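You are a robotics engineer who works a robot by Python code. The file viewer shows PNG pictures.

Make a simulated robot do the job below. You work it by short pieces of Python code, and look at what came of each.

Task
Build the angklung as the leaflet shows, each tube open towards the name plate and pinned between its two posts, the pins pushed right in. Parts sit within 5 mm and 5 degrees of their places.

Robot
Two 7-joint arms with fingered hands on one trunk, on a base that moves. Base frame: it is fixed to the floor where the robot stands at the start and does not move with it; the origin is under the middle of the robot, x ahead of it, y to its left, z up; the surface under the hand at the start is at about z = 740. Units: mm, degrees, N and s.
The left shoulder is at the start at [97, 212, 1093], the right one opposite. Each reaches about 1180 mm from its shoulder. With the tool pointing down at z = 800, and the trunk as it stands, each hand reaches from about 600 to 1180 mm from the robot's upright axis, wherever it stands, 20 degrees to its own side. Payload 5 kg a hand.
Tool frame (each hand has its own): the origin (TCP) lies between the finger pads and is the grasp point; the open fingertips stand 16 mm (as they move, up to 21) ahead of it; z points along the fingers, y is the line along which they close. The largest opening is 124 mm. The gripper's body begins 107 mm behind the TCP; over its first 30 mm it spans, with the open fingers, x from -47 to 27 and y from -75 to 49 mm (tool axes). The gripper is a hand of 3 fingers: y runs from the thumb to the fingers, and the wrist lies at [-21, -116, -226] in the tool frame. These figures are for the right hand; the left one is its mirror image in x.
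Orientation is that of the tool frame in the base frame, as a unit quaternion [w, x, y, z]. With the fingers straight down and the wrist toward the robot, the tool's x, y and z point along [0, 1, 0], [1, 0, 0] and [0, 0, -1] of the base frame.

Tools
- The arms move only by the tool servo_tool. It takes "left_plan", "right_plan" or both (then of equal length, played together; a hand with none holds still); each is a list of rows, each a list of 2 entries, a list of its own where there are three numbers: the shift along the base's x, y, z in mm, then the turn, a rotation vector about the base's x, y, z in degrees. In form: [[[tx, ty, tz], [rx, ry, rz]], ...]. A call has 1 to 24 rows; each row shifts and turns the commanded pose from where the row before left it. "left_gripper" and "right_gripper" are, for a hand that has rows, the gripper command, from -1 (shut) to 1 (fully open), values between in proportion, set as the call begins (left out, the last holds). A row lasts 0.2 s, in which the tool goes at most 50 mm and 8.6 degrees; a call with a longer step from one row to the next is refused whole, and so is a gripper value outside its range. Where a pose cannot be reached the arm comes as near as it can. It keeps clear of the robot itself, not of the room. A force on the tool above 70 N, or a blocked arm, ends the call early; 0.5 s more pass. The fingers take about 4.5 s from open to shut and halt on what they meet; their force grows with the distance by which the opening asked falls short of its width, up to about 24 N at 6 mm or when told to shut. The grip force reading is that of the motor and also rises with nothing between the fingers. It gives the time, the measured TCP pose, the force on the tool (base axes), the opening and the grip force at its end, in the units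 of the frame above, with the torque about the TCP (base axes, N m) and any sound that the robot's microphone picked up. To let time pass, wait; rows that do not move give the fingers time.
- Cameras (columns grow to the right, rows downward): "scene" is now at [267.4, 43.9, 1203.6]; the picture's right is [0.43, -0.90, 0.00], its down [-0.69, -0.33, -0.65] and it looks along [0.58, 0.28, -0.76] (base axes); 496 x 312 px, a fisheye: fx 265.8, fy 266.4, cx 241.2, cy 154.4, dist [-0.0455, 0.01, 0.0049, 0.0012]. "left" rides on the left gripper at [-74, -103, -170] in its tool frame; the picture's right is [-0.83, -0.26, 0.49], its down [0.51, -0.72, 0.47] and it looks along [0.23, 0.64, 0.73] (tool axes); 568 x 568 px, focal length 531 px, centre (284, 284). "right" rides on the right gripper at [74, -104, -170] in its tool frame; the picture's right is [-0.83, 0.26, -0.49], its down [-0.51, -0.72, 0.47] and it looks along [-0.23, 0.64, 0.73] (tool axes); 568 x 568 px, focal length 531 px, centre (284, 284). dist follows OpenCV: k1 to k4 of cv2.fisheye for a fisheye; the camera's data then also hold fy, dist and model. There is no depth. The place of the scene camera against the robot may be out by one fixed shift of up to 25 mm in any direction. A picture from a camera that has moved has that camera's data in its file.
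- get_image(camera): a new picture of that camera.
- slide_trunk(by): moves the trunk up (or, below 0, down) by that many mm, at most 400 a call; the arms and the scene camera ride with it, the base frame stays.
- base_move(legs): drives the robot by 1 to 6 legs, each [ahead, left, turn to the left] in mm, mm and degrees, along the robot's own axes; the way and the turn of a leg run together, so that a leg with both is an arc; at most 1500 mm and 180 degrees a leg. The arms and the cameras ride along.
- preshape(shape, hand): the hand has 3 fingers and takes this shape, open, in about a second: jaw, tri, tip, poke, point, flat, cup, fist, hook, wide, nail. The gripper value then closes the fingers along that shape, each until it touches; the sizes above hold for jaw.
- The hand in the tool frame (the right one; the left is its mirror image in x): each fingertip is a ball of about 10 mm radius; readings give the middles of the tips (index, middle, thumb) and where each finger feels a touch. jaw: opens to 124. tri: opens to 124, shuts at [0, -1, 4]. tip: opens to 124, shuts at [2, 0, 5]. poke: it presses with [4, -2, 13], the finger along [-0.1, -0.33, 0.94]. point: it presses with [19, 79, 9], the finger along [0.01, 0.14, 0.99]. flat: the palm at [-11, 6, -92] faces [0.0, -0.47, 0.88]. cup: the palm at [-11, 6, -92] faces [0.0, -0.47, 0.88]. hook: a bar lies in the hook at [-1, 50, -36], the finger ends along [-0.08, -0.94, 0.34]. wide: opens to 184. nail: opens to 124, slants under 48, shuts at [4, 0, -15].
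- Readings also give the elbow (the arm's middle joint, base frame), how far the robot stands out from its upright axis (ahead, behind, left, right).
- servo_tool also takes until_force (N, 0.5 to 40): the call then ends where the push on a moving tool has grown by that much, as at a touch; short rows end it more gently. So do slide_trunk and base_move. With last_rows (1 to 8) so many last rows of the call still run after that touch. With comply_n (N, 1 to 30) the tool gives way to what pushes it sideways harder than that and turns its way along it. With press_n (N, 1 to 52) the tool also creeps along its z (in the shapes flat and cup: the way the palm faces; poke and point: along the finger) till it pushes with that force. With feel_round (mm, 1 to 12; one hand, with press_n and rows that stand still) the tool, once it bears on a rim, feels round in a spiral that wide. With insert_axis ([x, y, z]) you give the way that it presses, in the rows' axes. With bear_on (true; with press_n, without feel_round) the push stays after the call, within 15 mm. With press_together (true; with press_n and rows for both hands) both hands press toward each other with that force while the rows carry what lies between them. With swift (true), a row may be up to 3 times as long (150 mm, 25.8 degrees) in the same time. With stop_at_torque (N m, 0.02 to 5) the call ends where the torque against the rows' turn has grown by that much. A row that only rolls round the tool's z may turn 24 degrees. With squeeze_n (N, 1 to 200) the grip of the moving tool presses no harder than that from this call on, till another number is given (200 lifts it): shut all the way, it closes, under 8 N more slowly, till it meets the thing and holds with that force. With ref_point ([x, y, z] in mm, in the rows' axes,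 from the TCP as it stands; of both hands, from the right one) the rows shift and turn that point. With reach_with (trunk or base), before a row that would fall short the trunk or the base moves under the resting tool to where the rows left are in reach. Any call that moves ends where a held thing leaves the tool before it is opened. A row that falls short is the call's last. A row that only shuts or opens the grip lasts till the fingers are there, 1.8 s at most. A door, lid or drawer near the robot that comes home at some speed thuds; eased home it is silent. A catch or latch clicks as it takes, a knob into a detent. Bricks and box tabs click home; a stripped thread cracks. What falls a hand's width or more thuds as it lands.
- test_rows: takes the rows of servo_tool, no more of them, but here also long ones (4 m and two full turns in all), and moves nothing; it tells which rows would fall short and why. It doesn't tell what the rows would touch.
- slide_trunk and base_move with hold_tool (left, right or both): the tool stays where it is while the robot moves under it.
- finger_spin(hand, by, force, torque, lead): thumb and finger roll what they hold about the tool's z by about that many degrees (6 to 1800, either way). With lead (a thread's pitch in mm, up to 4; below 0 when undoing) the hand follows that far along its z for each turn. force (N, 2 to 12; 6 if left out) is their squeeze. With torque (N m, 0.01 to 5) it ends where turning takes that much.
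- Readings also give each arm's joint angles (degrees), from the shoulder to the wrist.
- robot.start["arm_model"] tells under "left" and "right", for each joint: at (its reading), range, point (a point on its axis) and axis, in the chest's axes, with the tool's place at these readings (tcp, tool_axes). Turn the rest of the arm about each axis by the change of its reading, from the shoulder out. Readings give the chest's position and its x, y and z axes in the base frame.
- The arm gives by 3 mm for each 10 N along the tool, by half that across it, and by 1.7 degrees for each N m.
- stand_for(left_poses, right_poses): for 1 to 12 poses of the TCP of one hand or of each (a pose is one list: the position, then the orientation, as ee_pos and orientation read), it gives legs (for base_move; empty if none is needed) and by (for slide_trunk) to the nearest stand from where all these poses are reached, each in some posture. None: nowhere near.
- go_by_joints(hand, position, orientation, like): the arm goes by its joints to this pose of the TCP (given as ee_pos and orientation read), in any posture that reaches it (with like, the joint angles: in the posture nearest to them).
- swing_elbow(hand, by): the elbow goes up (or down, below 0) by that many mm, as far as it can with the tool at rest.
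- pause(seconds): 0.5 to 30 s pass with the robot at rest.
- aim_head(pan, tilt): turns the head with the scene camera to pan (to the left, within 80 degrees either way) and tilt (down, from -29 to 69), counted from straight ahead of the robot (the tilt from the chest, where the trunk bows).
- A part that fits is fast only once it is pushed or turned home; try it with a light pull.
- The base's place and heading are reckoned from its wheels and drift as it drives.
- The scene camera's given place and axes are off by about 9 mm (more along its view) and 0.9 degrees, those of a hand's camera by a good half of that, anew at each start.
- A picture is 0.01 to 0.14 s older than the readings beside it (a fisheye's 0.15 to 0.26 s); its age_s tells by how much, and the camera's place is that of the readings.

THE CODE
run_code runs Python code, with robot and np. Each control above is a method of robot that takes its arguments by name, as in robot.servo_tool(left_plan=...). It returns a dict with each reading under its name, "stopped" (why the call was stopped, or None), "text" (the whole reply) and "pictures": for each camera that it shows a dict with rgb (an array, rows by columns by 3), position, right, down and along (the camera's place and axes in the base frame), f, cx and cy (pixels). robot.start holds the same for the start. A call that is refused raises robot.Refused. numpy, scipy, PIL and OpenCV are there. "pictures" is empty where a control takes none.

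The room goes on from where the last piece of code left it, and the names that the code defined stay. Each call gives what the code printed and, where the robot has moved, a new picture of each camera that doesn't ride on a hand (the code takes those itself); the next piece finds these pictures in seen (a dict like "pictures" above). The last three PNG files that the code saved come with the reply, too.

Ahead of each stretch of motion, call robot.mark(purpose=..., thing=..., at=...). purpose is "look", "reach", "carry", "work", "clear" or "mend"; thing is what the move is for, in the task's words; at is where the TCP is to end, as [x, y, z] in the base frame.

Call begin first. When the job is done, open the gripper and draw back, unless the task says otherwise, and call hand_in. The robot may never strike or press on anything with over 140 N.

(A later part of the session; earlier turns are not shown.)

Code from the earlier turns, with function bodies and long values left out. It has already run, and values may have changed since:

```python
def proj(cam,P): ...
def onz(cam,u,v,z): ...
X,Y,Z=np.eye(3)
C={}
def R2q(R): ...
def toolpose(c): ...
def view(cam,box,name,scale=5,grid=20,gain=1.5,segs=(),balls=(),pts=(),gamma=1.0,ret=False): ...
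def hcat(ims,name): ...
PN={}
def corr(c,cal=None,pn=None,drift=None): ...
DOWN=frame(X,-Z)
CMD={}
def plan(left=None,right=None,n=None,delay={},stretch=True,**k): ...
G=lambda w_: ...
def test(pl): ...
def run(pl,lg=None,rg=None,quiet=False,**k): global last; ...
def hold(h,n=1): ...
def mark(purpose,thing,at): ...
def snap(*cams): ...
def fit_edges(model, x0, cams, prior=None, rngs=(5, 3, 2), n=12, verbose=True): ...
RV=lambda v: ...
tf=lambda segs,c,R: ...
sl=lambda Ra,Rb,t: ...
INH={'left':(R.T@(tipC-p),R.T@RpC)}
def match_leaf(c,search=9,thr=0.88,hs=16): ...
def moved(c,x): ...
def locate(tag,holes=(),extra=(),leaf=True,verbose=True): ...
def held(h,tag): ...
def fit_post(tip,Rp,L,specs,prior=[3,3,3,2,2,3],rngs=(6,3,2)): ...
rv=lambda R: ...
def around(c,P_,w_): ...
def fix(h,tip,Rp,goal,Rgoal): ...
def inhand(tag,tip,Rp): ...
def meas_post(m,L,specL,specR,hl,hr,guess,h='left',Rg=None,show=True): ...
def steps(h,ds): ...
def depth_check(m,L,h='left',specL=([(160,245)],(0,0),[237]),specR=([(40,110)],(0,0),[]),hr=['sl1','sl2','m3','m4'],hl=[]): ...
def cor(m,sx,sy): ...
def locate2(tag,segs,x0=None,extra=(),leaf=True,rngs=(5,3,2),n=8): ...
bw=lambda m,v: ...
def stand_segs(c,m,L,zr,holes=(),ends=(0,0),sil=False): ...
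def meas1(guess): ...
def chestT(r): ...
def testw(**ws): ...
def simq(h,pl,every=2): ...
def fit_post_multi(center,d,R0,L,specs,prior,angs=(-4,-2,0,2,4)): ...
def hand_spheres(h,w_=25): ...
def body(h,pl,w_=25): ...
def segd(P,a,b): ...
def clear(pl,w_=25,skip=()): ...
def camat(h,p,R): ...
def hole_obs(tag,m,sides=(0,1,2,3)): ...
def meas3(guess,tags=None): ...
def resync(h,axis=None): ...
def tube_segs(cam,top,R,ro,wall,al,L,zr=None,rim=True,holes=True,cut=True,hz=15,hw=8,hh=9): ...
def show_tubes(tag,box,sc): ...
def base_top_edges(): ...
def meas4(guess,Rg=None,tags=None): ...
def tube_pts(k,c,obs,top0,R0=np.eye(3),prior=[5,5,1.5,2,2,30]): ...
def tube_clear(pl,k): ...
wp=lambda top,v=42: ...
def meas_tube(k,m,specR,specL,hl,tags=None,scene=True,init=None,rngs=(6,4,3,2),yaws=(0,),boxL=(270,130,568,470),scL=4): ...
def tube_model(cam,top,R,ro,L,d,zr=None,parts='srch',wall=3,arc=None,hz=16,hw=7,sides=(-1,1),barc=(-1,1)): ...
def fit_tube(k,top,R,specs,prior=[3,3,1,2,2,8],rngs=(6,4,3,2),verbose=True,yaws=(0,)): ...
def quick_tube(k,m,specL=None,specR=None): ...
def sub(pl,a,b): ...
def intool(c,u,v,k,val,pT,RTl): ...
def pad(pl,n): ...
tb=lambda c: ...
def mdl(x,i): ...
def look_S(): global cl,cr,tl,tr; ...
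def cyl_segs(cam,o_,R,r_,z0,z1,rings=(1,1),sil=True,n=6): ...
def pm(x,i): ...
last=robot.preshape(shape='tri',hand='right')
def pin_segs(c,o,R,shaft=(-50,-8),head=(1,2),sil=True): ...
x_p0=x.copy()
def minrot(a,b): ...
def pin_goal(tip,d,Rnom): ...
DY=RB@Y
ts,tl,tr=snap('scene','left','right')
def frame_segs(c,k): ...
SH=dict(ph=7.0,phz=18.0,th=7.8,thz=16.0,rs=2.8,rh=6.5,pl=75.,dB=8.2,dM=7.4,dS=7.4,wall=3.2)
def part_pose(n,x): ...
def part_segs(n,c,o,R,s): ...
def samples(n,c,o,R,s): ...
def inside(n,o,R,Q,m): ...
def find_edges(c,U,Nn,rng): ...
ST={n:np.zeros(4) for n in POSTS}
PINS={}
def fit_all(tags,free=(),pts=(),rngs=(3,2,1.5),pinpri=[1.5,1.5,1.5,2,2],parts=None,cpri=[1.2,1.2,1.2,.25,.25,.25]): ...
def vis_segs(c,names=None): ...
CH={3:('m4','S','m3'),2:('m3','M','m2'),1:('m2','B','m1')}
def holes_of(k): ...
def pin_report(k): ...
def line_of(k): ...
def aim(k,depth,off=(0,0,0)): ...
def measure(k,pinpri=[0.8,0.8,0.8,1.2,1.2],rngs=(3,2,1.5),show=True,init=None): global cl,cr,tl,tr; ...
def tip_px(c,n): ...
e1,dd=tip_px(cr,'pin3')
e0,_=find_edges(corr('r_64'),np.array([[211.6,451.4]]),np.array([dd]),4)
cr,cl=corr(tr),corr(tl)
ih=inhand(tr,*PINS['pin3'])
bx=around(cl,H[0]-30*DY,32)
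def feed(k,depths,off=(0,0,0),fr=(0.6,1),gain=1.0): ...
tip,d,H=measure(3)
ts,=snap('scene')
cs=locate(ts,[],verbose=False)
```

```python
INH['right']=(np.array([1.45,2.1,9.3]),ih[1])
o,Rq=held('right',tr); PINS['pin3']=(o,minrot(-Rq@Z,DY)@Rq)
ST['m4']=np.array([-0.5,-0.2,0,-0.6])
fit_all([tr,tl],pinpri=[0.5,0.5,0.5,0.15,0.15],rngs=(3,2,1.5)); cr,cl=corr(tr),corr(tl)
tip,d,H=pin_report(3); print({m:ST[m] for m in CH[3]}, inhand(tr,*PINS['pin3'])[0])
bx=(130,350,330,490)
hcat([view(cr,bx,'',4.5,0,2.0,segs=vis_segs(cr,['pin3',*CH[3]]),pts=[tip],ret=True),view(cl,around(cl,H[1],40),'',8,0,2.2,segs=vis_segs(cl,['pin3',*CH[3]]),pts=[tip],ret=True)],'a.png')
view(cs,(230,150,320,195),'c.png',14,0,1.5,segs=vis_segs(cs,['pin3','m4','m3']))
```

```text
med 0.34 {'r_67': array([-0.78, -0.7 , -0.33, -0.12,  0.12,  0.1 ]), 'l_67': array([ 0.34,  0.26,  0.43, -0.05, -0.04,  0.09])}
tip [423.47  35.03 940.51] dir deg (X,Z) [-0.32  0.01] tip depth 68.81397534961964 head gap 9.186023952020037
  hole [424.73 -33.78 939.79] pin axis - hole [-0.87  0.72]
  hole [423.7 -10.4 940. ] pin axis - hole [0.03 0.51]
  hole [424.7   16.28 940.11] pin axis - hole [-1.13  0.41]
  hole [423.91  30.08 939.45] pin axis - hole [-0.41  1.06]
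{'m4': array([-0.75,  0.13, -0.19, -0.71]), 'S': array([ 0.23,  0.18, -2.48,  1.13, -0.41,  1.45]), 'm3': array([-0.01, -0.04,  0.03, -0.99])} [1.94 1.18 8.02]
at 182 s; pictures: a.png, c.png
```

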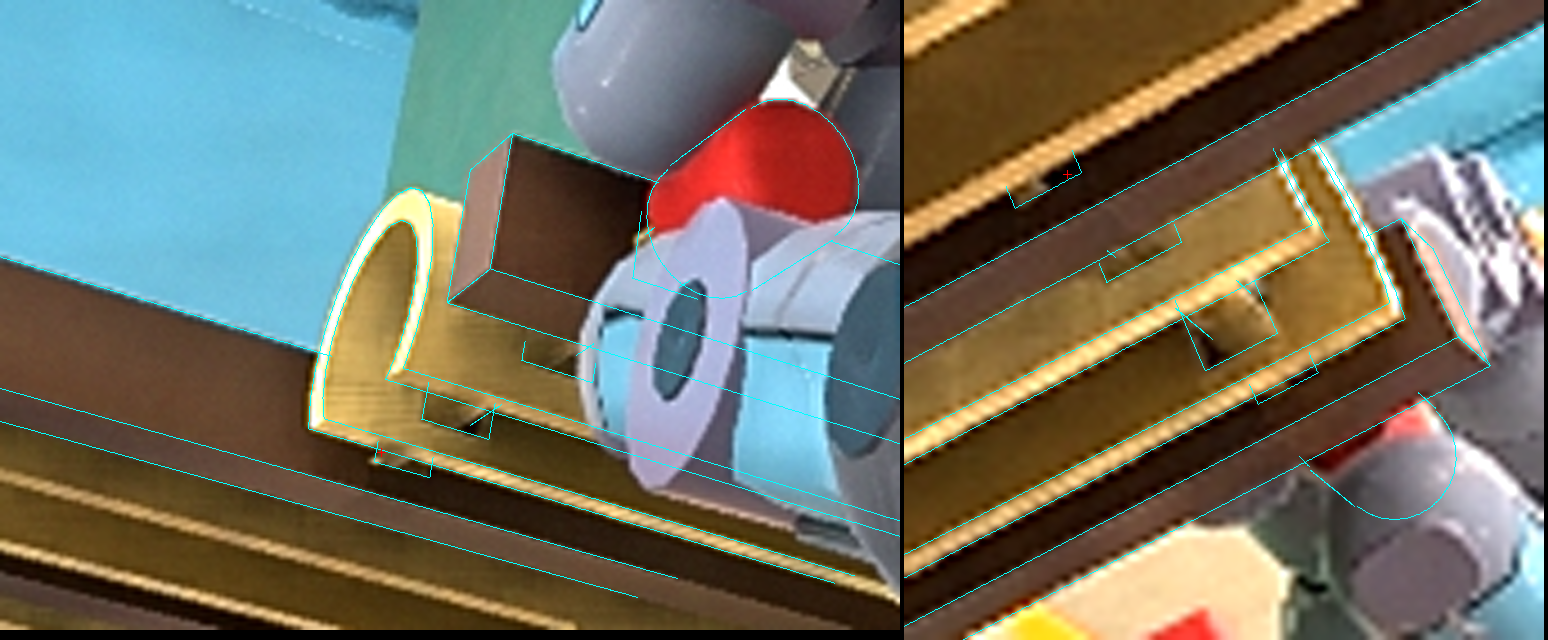

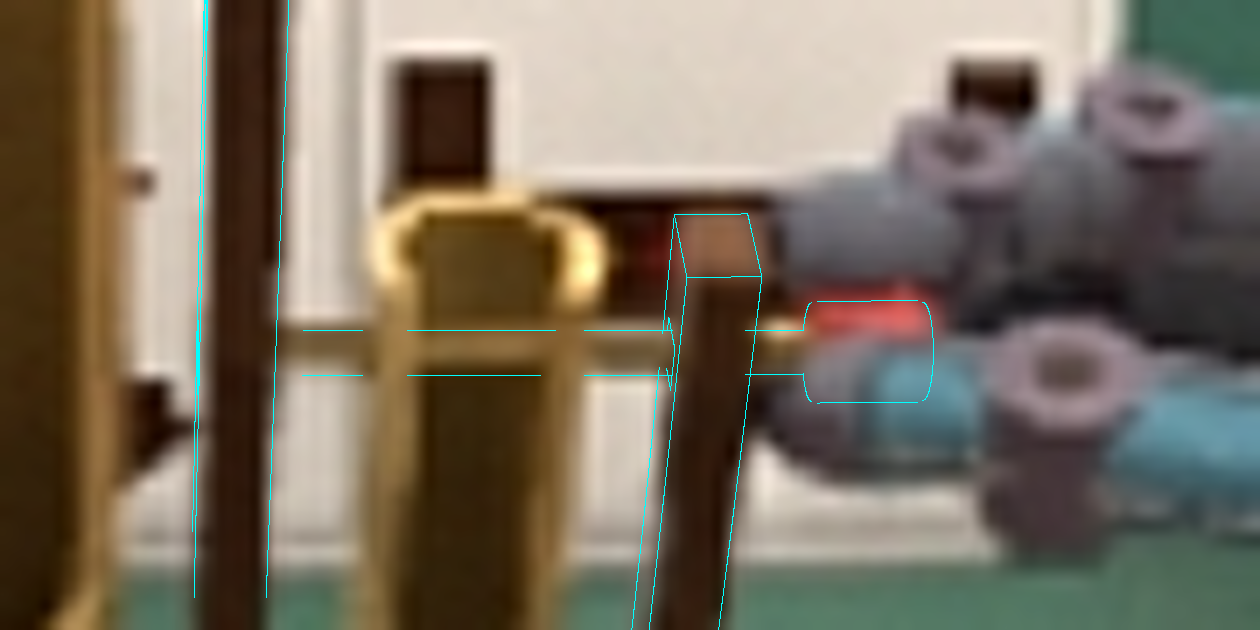

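```python
run(hold('right',1),rg=G(14))
run(steps('right',[DY*-s for s in (3,7,7,4,1.5)]),quiet=True)
run(hold('right',1),rg=-1)
HELD=None
def look(k,pinpri=[0.3,1.5,0.3,0.1,0.1],rngs=(3,2,1.5)):
    global tl,tr,ts,cl,cr,cs
    pl_,pr_=PN[tl].copy(),PN[tr].copy()
    ts,tl,tr=snap('scene','left','right'); PN[tl]=pl_; PN[tr]=pr_; cs=locate(ts,[],verbose=False)
    fit_all([tr,tl],pinpri=pinpri,rngs=rngs); cr,cl=corr(tr),corr(tl); n='pin%d'%k
    tip,d,H=pin_report(k); print({m:ST[m] for m in CH[k]}, 'pin in tool',inhand(tr,*PINS[n])[0])
    u=proj(cr,H[0]); bx=(u[0]-110,u[1]-70,u[0]+90,u[1]+70)
    hcat([view(cr,bx,'',4.5,0,2.0,segs=vis_segs(cr,[n,*CH[k]]),ret=True),view(cl,around(cl,H[1],45),'',7,0,2.0,segs=vis_segs(cl,[n,*CH[k]]),pts=[tip],ret=True)],'a.png')
    u=proj(cs,H[0]); bx=(u[0]-55,u[1]-22,u[0]+35,u[1]+22)
    view(cs,bx,'c.png',14,0,1.5,segs=vis_segs(cs,[n,CH[k][0]]))
    return tip,d,H
tip,d,H=look(3)
```

```text
t 183.3 stopped: None
  right pos [422.53 -51.39 940.  ] err [ 0.22 -1.04  0.49] rot err [0.18 0.32 0.07] F [-0.23 -0.46  0.2 ] M [ 0.    0.01 -0.05] w 13.3 gf 0.0
    q [92.3, 68.4, -73.3, 121.9, 133.1, 0.6, 37.9] elbow [   2. -599.  995.] tips [[11.7, 15.1, 5.3], [-11.6, 16.8, 4.5], [-0.1, -17.3, 4.1]]
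  | left_mean force: [-0.04, 0.06, -0.16]
  | right_mean force: [0.1, -0.22, 0.06]
  | right joints allow a turn about the tool's z of: [0.0, 0.0]
t 185.9 stopped: None
  right pos [421.34 -74.4  938.1 ] err [-1.1  -1.56 -1.41] rot err [0.18 0.32 0.07] F [0.27 0.24 0.4 ] M [-0.03  0.03  0.01] w 0.0 gf 3.4
    q [83.6, 69.4, -63.2, 121.2, 133.0, -3.5, 36.9] elbow [ -18. -604.  977.] tips [[12.2, 5.1, 4.2], [-12.0, 6.3, 4.1], [0.2, -8.0, 2.8]]
  | left_mean force: [-0.1, 0.04, 0.09]
  | right_mean force: [-0.06, -0.07, 0.08]
  | right joints allow a turn about the tool's z of: [0.0, -210.0]
['s_69', 'l_69', 'r_69']
med 0.45 {'r_69': array([-1.78, -0.68,  0.38, -0.09,  0.09, -0.12]), 'l_69': array([ 1.52,  0.4 ,  1.01, -0.1 ,  0.09,  0.03])}
tip [423.92  37.17 940.07] dir deg (X,Z) [-0.33  0.01] tip depth 70.93867136231431 head gap 7.061326446945581
  hole [423.57 -33.77 940.69] pin axis - hole [ 0.75 -0.63]
  hole [423.61  -9.77 940.57] pin axis - hole [ 0.58 -0.5 ]
  hole [424.33  16.92 940.51] pin axis - hole [-0.3  -0.44]
  hole [424.98  29.07 939.97] pin axis - hole [-1.02  0.09]
{'m4': array([-0.75, -0.28,  0.03,  0.19]), 'S': array([-0.13, -0.01, -1.87,  1.61, -0.18,  1.18]), 'm3': array([ 0.34,  0.34, -0.1 , -0.44])} pin in tool [ 2.1   3.09 32.64]
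at 186 s; pictures: scene, a.png, c.png
```

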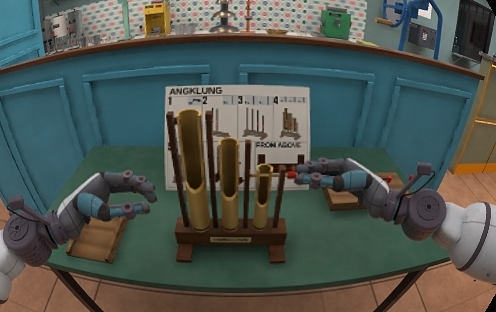

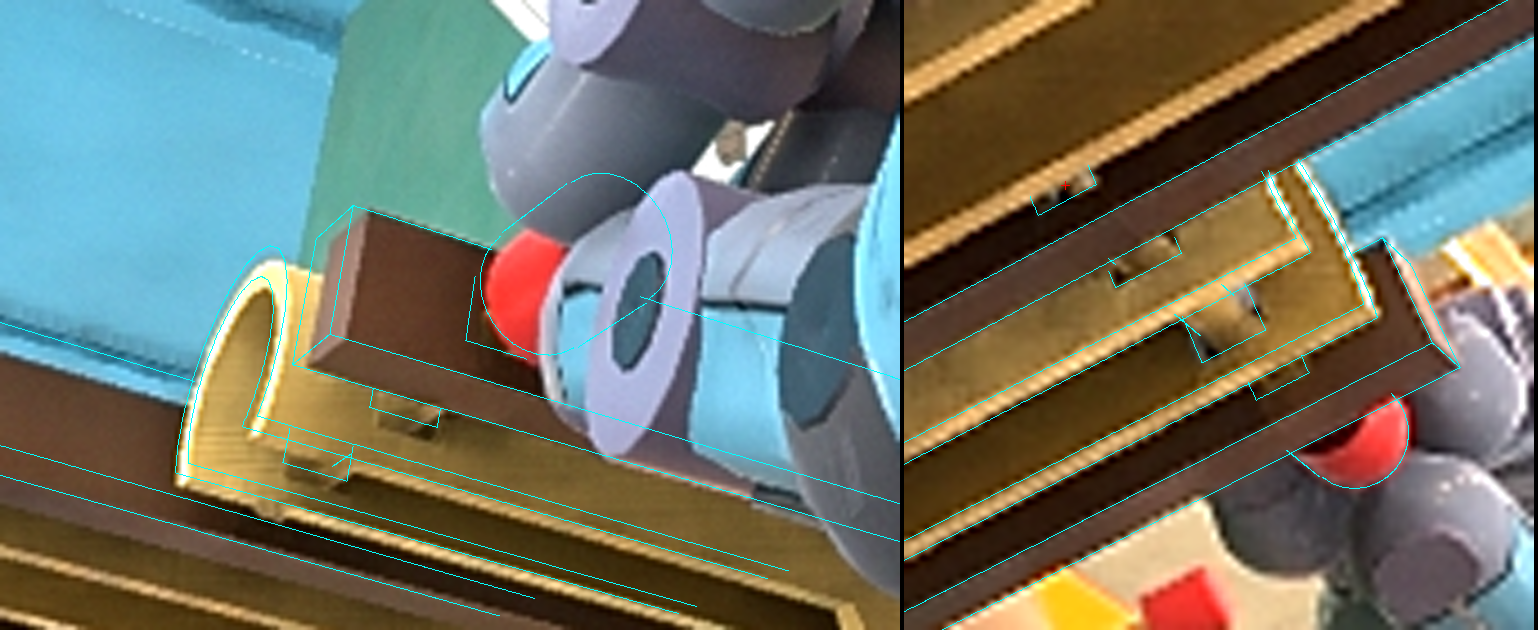

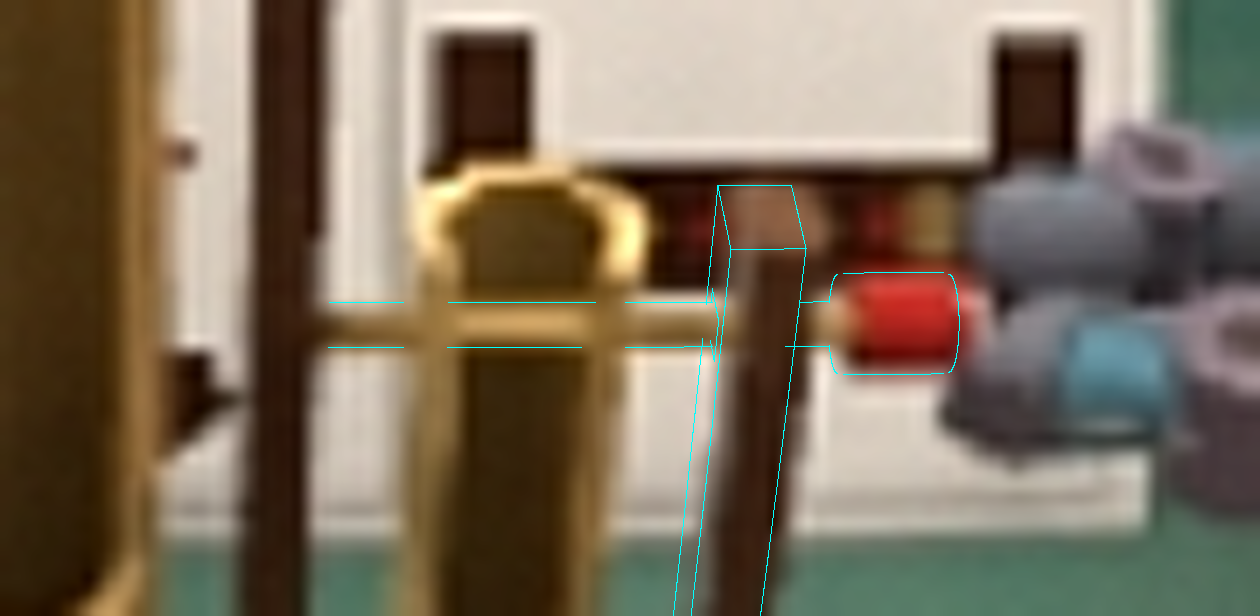

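```python
def show(k):
    n='pin%d'%k; tip,d,H=pin_report(k); print({m:ST[m] for m in CH[k]}, 'pin in tool',inhand(tr,*PINS[n])[0])
    u=proj(cr,H[0]); bx=(u[0]-110,u[1]-70,u[0]+90,u[1]+70)
    hcat([view(cr,bx,'',4.5,0,2.0,segs=vis_segs(cr,[n,*CH[k]]),pts=[tip],ret=True),view(cl,around(cl,H[0],45),'',7,0,2.0,segs=vis_segs(cl,[n,*CH[k]]),pts=[tip],ret=True)],'a.png')
    u=proj(cs,H[0]); bx=(u[0]-55,u[1]-22,u[0]+45,u[1]+22)
    view(cs,bx,'c.png',13,0,1.5,segs=vis_segs(cs,[n,CH[k][0]]))
    return tip,d,H
locate(tr,[]); ST['m3']=np.array([0.2,0,0,-0.6]); ST['m4']=np.array([-0.5,0,0,-0.6]); ST['S']=np.array([0,0,-2,1.2,0,0.5])
PINS['pin3']=(PINS['pin3'][0]+[0,-2,-0.3],PINS['pin3'][1])
fit_all([tr,tl],pinpri=[0.3,1.5,0.3,0.1,0.1],rngs=(5,3,2,1.5)); cr,cl=corr(tr),corr(tl)
tip,d,H=show(3)
```

```text
r_69 leaf 21 pn [ 0.74 -0.7   0.15 -0.1   0.11  0.06] max px 3.291060069913158
med 0.36 {'r_69': array([ 0.89, -1.12,  0.81, -0.11,  0.19,  0.1 ]), 'l_69': array([ 1.25, -0.23,  1.08, -0.02,  0.05,  0.08])}
tip [424.26  36.64 939.68] dir deg (X,Z) [-0.32  0.02] tip depth 72.23770402494505 head gap 5.762291137796067
  hole [424.41 -35.6  939.8 ] pin axis - hole [ 0.26 -0.14]
  hole [423.54  -9.98 940.11] pin axis - hole [ 0.99 -0.45]
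  hole [424.37  16.7  940.21] pin axis - hole [ 0.01 -0.53]
  hole [424.12  30.72 939.73] pin axis - hole [ 0.17 -0.05]
{'m4': array([-0.11,  0.01,  0.01, -0.65]), 'S': array([ 0.2 , -0.05, -2.1 ,  1.23, -0.08,  1.78]), 'm3': array([-0.24,  0.03,  0.51, -0.74])} pin in tool [ 1.27  1.83 32.17]
at 186 s; pictures: a.png, c.png
```

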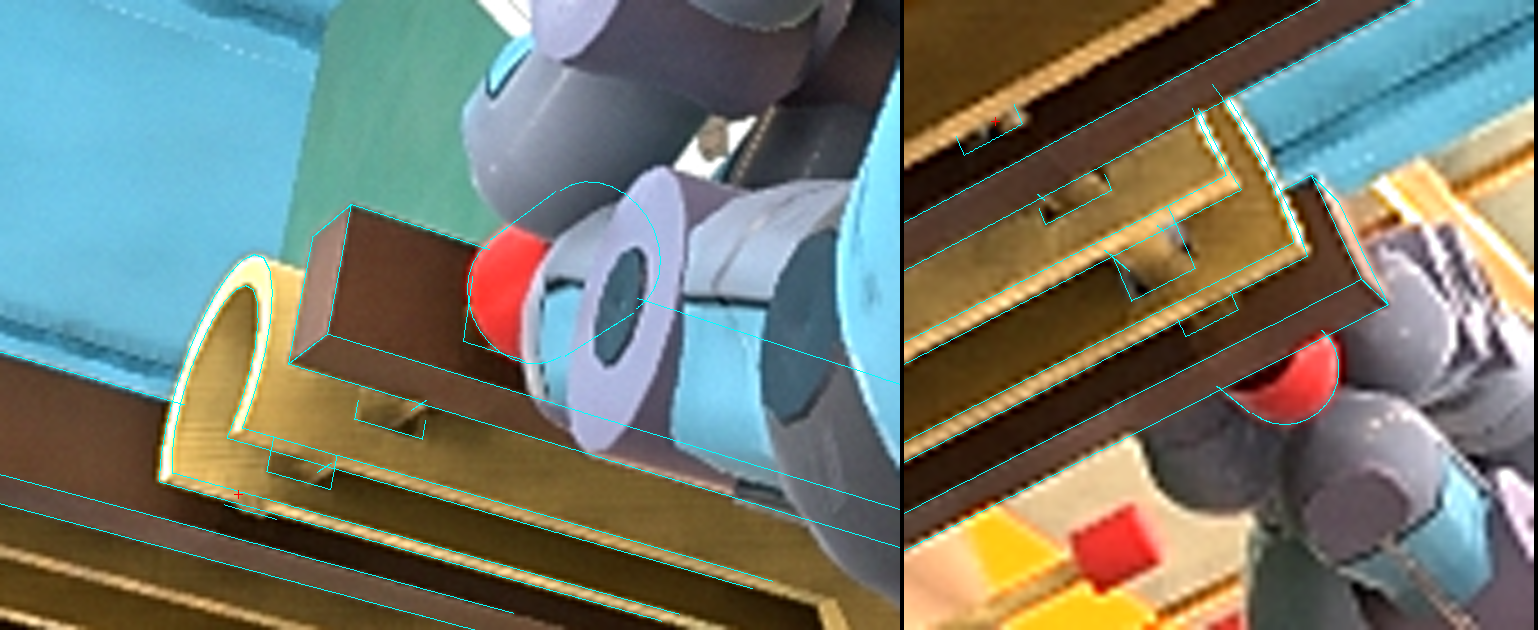

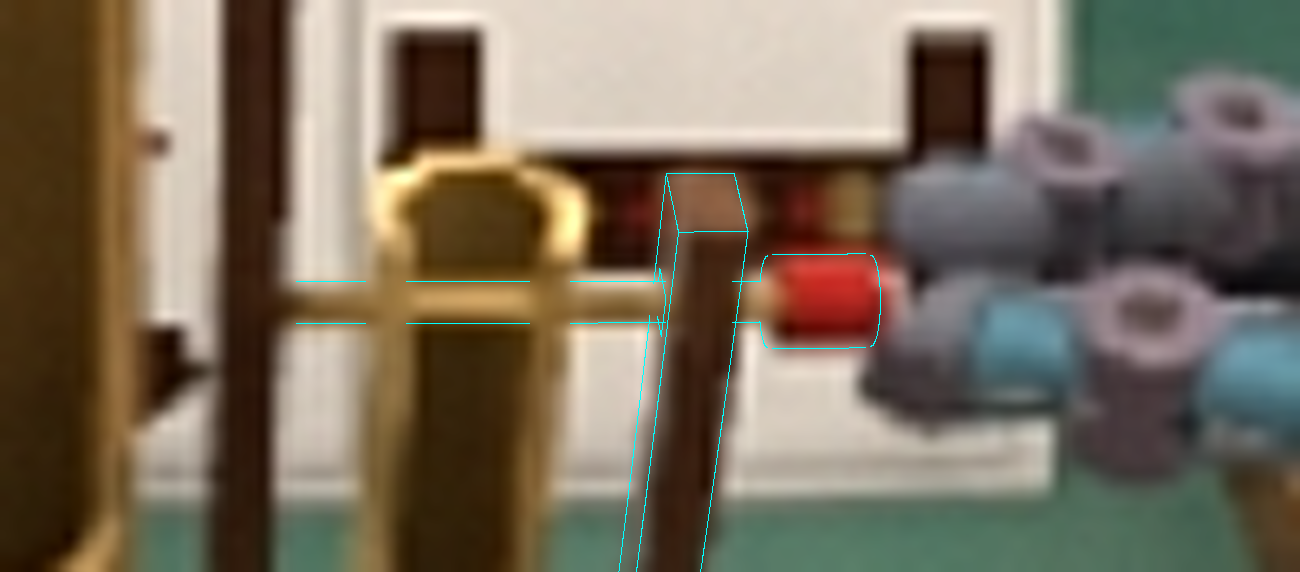

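```python
mark('work','pin',CMD['right'][0]+12*DY)
run(steps('right',[DY*2+[-0.6,0,0.8]]+[DY*s for s in (2.2,2.2,1.8,1.5,1,0.8,0.6)]),until_force=2)
if last['stopped']: print(last['text']); resync('right',DY)
def look(k,dy=0,pinpri=[0.3,1.5,0.3,0.1,0.1],rngs=(5,3,2,1.5)):
    global tl,tr,ts,cl,cr,cs
    pl_=PN[tl].copy()
    ts,tl,tr=snap('scene','left','right'); PN[tl]=pl_; locate(tr,[],verbose=False); cs=locate(ts,[],verbose=False); n='pin%d'%k
    PINS[n]=(PINS[n][0]+dy*DY,PINS[n][1])
    fit_all([tr,tl],pinpri=pinpri,rngs=rngs); cr,cl=corr(tr),corr(tl)
    return show(k)
ST['m4'][0]=-0.5
tip,d,H=look(3,7)
hcat([view(cr,(150,350,330,480),'',5,0,2.0,ret=True),view(cs,(235,155,315,195),'',11,0,1.5,ret=True)],'b.png')
```

```text
t 188.0 stopped: None
  right pos [421.74 -62.48 939.7 ] err [-0.03 -1.73 -0.61] rot err [ 0.28  0.31 -0.05] F [ 0.12  0.8  -1.1 ] M [ 0.01 -0.03 -0.01] w 0.0 gf 8.5
    q [88.0, 69.1, -68.3, 121.7, 132.2, -1.4, 38.3] elbow [ -12. -602.  989.] tips [[12.2, 5.1, 4.2], [-12.4, 5.4, 5.2], [-0.2, -6.5, 3.7]]
  | right joints allow a turn about the tool's z of: [0.0, 0.0]
['s_70', 'l_70', 'r_70']
med 0.36 {'r_70': array([ 0.45, -0.74, -0.  , -0.11,  0.16,  0.06]), 'l_70': array([ 0.39,  0.48,  0.29, -0.06, -0.04,  0.07])}
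tip [424.38  46.38 939.72] dir deg (X,Z) [-0.33  0.02] tip depth 80.02849334703482 head gap -2.0284987846234896
  hole [424.63 -33.65 939.8 ] pin axis - hole [ 0.21 -0.1 ]
  hole [423.25 -10.9  940.07] pin axis - hole [ 1.46 -0.37]
  hole [424.12  15.78 940.2 ] pin axis - hole [ 0.44 -0.49]
  hole [423.97  30.08 939.46] pin axis - hole [0.51 0.26]
{'m4': array([-0.79,  0.09, -0.09, -0.7 ]), 'S': array([ 0.28, -0.17, -2.19,  1.21, -0.05,  1.06]), 'm3': array([-0.02, -0.02,  0.2 , -0.99])} pin in tool [ 0.86  2.56 30.84]
at 188 s; pictures: scene, a.png, c.png, b.png
```

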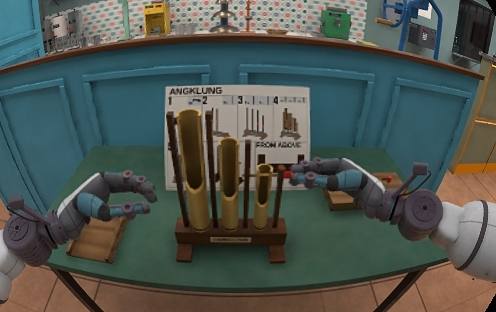

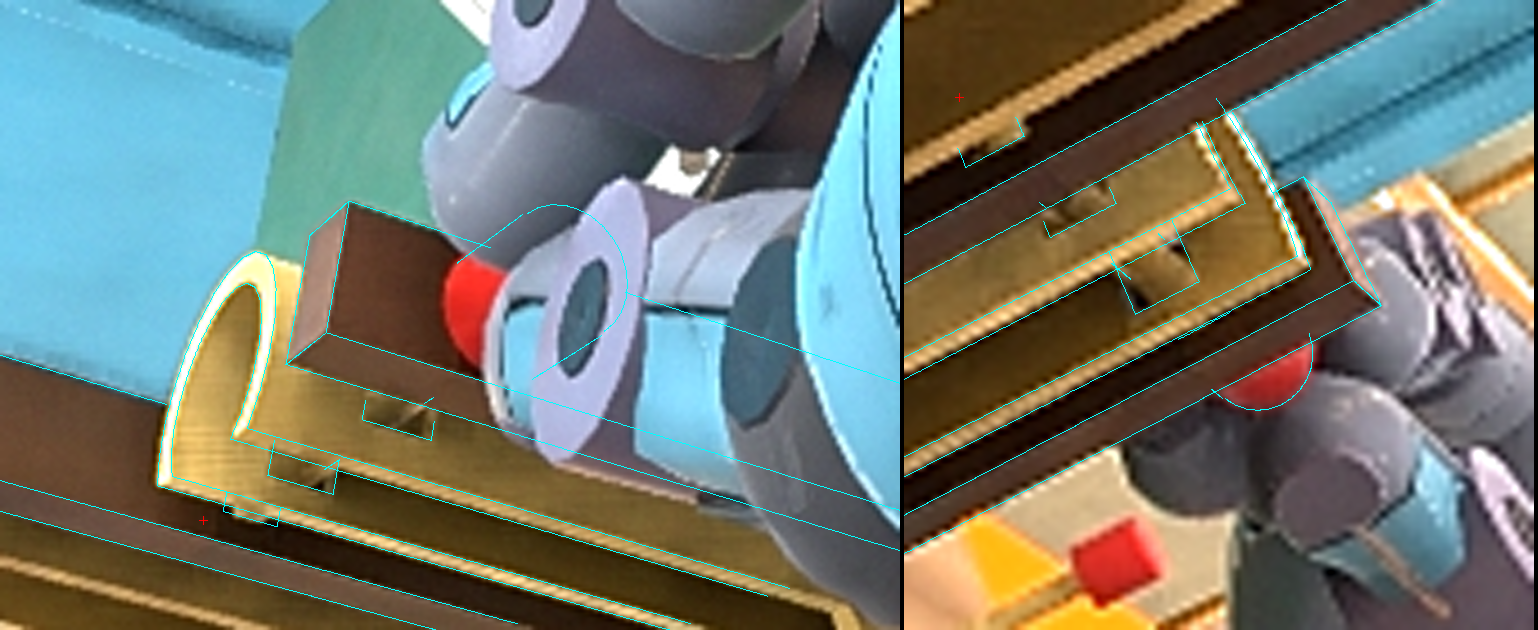

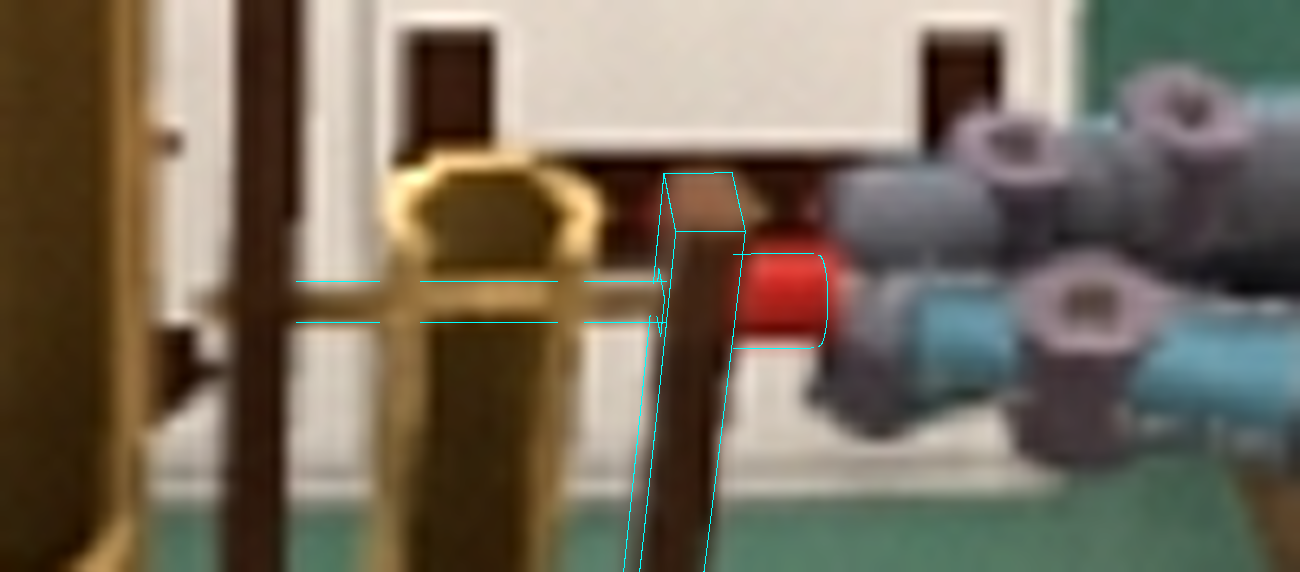

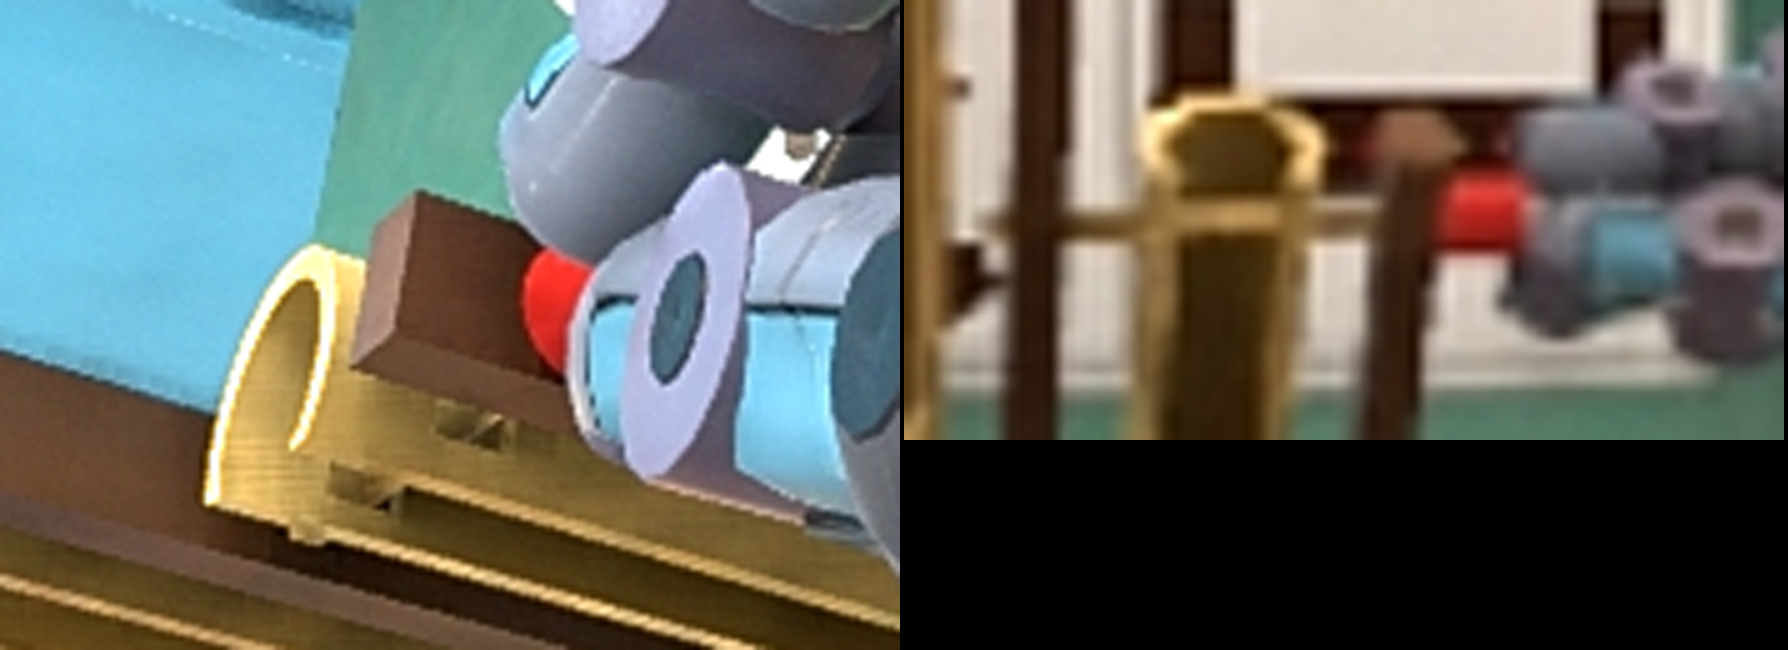

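```python
run(steps('right',[DY*0.7,DY*0.6,DY*0,DY*0,DY*0]),until_force=2)
if last['stopped']: print(last['text']); resync('right',DY)
tip,d,H=look(3,-1)
o,R_=part_pose('m4',ST['m4']); ring=tf(np.array(cyl_segs(cr,H[0]-[0,0,0.3],PINS['pin3'][1],6.7,0.2,16,rings=(1,0),n=12)),H[0]-[0,0,0.3],PINS['pin3'][1])
hcat([view(cr,(200,370,300,450),'',9,0,2.0,segs=ring,ret=True),view(cs,(235,155,315,195),'',11,0,1.5,ret=True)],'b.png')
```

```text
t 190.5 stopped: stopped in row 5 (right hand): the force on the tool changed by as much as was asked; the commanded pose now lies on the row's line, as far along as the tool got
  right pos [421.06 -60.83 939.4 ] err [-0.71 -1.39 -0.91] rot err [ 0.32  0.24 -0.12] F [ 0.19 -1.19  0.3 ] M [ 0.02 -0.01  0.  ] w 0.0 gf 5.1
    q [88.8, 69.0, -69.3, 121.8, 132.1, -1.1, 38.5] elbow [  -5. -602.  987.] tips [[12.4, 3.6, 5.5], [-11.8, 5.3, 4.2], [0.3, -7.3, 3.2]]
  | left_mean force: [0.22, 0.08, 0.08]
  | right_mean force: [0.48, -1.32, -0.14]
  | right joints allow a turn about the tool's z of: [0.0, 0.0]
  | stopped in row 5 (right hand): the force on the tool changed by as much as was asked; the commanded pose now lies on the row's line, as far along as the tool got
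clock: 190.5
left_ee_pos: [279.8, 300.3, 943.0]
left_orientation: [0.563, 0.429, 0.565, -0.424]
left_wrist_force: [-0.5, -0.7, 0.8]
left_mean force: [0.22, 0.08, 0.08]
left_moment: [0.04, -0.01, 0.0]
left_grip_width: 20.9
left_gripper_force: 0.0
left_shape: jaw
left_fingertips: [[-9.0, 19.2, 4.4], [16.2, 18.5, 5.1], [0.1, -21.2, 3.1]]
left_joint angles: [38.0, 68.5, -15.9, 126.8, 142.2, -12.9, 12.9]
left_elbow: [-306.9, 640.1, 917.0]
right_ee_pos: [422.0, 53.9, 939.4]
right_orientation: [0.597, -0.482, -0.512, -0.387]
right_wrist_force: [0.5, -1.1, 0.3]
right_mean force: [0.48, -1.32, -0.14]
right_moment: [0.02, 0.0, 0.0]
right_grip_width: 0.0
right_gripper_force: 5.1
right_shape: tri
right_fingertips: [[12.4, 3.6, 5.5], [-11.8, 5.3, 4.2], [0.3, -7.3, 3.2]]
right_joint angles: [88.8, 69.0, -69.3, 121.8, 132.1, -1.1, 38.5]
right_elbow: [156.0, -581.7, 986.6]
right joints allow a turn about the tool's z of: [0.0, 0.0]
trunk travel left (down, up): [-288.0, 276.0]
robot x, y, heading: [-270.6, -25.1, 15.3]
stands out: [746.0, 295.0, 748.0, 733.0]
chest position: [-194.3, -6.6, 1109.6]
chest axes: [[0.7852, 0.2131, -0.5814], [-0.2619, 0.9651, 0.0001], [0.5612, 0.1522, 0.8136]]
head pan, tilt: [0.1, 33.1]
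stopped in row 5 (right hand): the force on the tool changed by as much as was asked; the commanded pose now lies on the row's line, as far along as the tool got
['s_71', 'l_71', 'r_71']
med 0.42 {'r_71': array([ 0.38, -1.91,  0.44, -0.15,  0.19,  0.29]), 'l_71': array([ 1.24,  0.21,  0.92, -0.03,  0.05,  0.04])}
tip [424.63  46.6  940.05] dir deg (X,Z) [-0.33  0.01] tip depth 79.48438426320074 head gap -1.4843897166090532
  hole [424.9  -32.89 939.75] pin axis - hole [0.19 0.29]
  hole [423.66 -11.   940.2 ] pin axis - hole [ 1.3  -0.16]
  hole [424.24  15.69 940.35] pin axis - hole [ 0.57 -0.3 ]
  hole [424.34  31.17 939.66] pin axis - hole [0.38 0.39]
{'m4': array([-1.06,  0.18, -0.07, -0.76]), 'S': array([ 0.32, -0.01, -1.56,  1.34, -0.2 ,  1.07]), 'm3': array([-0.4 ,  0.1 ,  0.55, -0.81])} pin in tool [ 0.77  3.07 30.18]
at 190 s; pictures: scene, a.png, c.png, b.png
```

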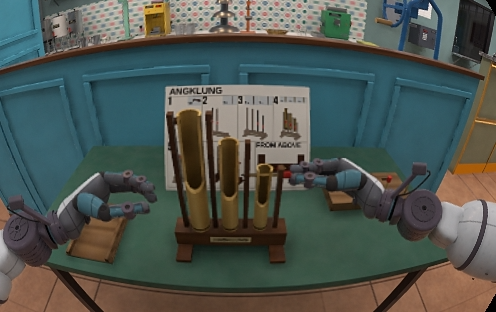

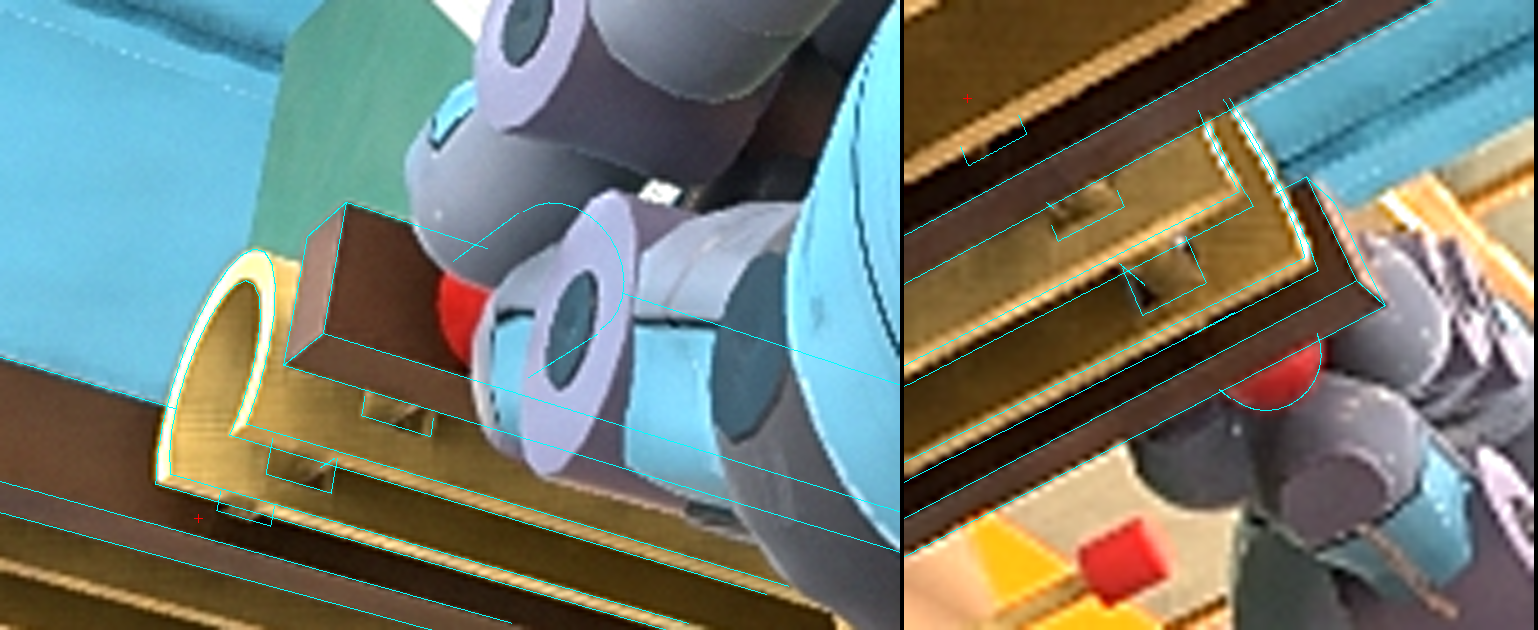

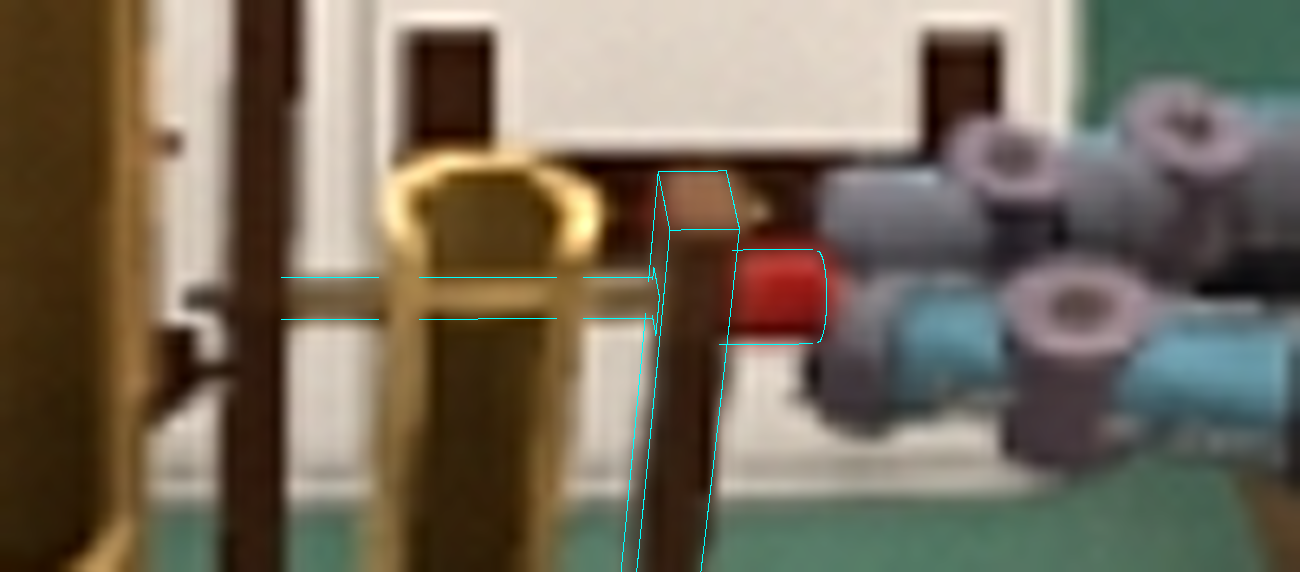

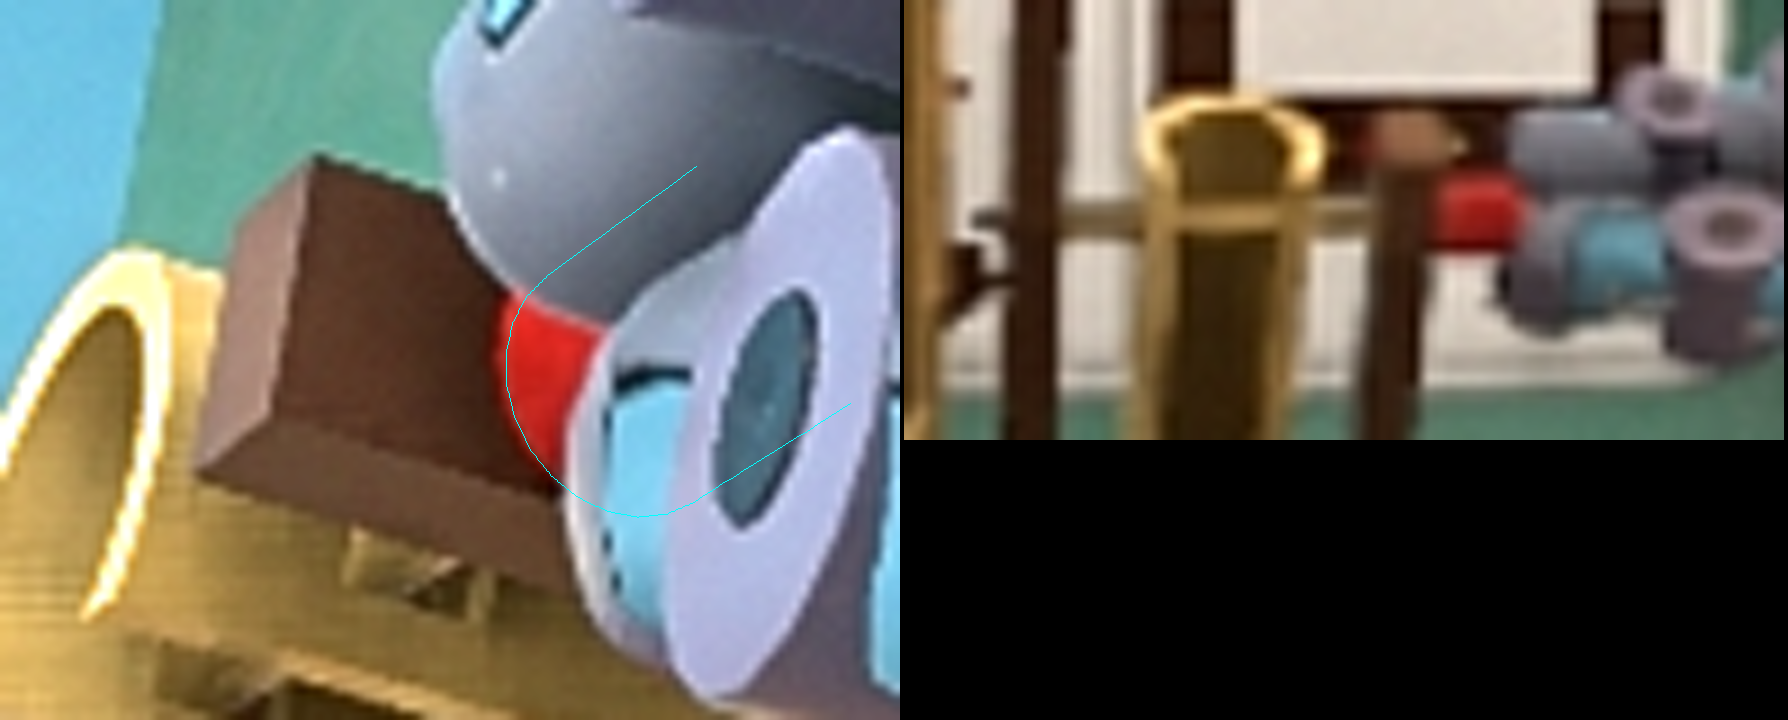

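```python
CMD['right']=(CMD['right'][0]+1.2*DY,CMD['right'][1])
cams=[corr('r_47'),corr('r_35'),corr('l_64'),corr('s_54')]
x=fit_edges(pm,x_p0+[1,-85,0,0,0,0,0,0],cams,prior=[3,3,0.3,2,2,0.05,0.05,0.05],rngs=(3,2,1.5),n=5); x_p1=x.copy()
hcat([view(c,around(c,x[:3]-[0,0,18],30),'',6,0,1.4,segs=pm(x,i),ret=True) for i,c in enumerate(cams)],'b.png')
hc=x[:3]+[0,0,8]; hov=hc+[-2.3,0,33]
p,R=CMD['right']
pl=plan(right=[(p-25*DY,R,14),(p+[15,-80,4],sl(R,DOWN,0.2),32),(hov+[-8,22,28],sl(R,DOWN,0.97),36),(hov,DOWN,14)])
test(pl); clear(pl,30,skip=('p4',))
```

```text
fit [ 536.79 -372.9   823.94    3.79    1.29    6.79   14.23    2.73] median px 0.2583279223427638
18 rows: every row is in reach
right fingertips at the last pose, as now bent (base frame): [[615.0, -204.0, 859.0], [623.0, -227.0, 860.0], [608.0, -219.0, 861.0]]
right [(17, 'pin1', 18, 0), (35, 'TS', 0, 1), (58, 'pin2', 18, 1), (74, 'p3', 0, 1)]
arms 246.0 (np.int64(0), np.int64(0), np.int64(10))
at 190 s; pictures: scene, b.png
```

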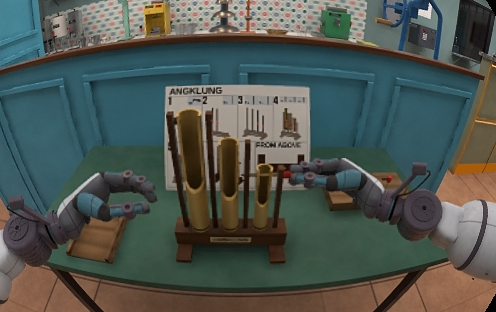

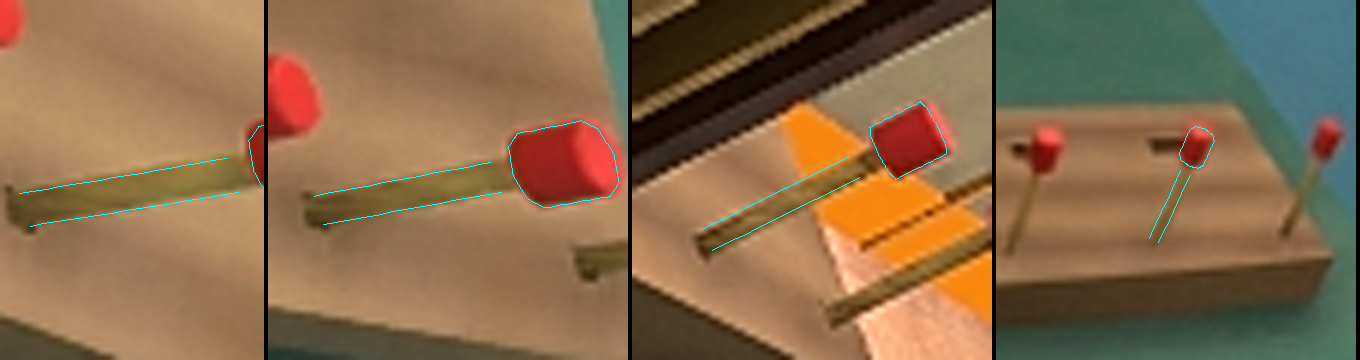

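```python
mark('reach','pin',hc+[-2.3,0,4])
run(pl,rg=G(24))
ts,tl,tr=snap('scene','left','right'); cr=locate(tr,[]); cs=locate(ts,[],verbose=False); PN[tl]=PN['l_71'].copy(); cl=corr(tl)
def fit_standing(x0,tr):
    c=corr(tr)
    f=lambda y,i:tf(np.array(cyl_segs(c,np.r_[y[:2],x0[2]],RV([y[2],y[3],0]),6.75,0,15.6,rings=(1,2),n=10)+cyl_segs(c,np.r_[y[:2],x0[2]],RV([y[2],y[3],0]),3.0,-50,-8,rings=(0,0))),np.r_[y[:2],x0[2]],RV([y[2],y[3],0]))
    im=np.asarray(c['rgb']).astype(int); m=(im[...,0]>2.2*im[...,1]+15)&(im[...,0]>2.2*im[...,2]+15); u=proj(c,x0[:3]+[0,0,8]); yy,xx=np.nonzero(m); s=np.hypot(xx-u[0],yy-u[1])<40
    q=onz(c,xx[s].mean(),yy[s].mean(),x0[2]+8)
    y=fit_edges(f,[q[0],q[1],x0[3]*0.5,x0[4]*0.5],[c],prior=[3,3,1.5,1.5],rngs=(4,2,1.5),n=5)
    view(c,around(c,np.r_[y[:2],x0[2]],75),'a.png',7,0,1.4,segs=f(y,0))
    return np.r_[y[:2],x0[2]],RV([y[2],y[3],0])
x_p1[2]=824.6
o_,Rp=fit_standing(x_p1,tr); hc=o_+Rp@[0,0,7.8]
pT,RTl=toolpose(moved(C[tr],PN[tr])); print('head in tool',RTl.T@(hc-pT),'true-cmd',pT-CMD['right'][0])
view(cs,(165,95,315,245),'c.png',7,0,1.5)
```

```text
t 194.4 stopped: None
  right pos [ 533.65 -372.56  865.3 ] err [-0.85  0.34  0.36] rot err [ 0.18  0.14 -0.23] F [ 0.16 -0.56  0.4 ] M [-0.01  0.   -0.03] w 24.3 gf 0.1
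    q [116.6, 69.0, -79.6, 102.2, 66.0, -62.0, 37.7] elbow [  28. -602. 1071.] tips [[12.4, 21.3, 4.4], [-11.9, 22.3, 4.0], [0.7, -23.3, 3.0]]
  | right joints allow a turn about the tool's z of: [150.0, -190.0]
['s_72', 'l_72', 'r_72']
fit [ 537.63 -371.48   -0.28   -0.8 ] median px 0.03889780490077427
head in tool [ 0.16  3.35 33.56] true-cmd [-0.23  1.13  1.02]
at 194 s; pictures: scene, a.png, c.png
```

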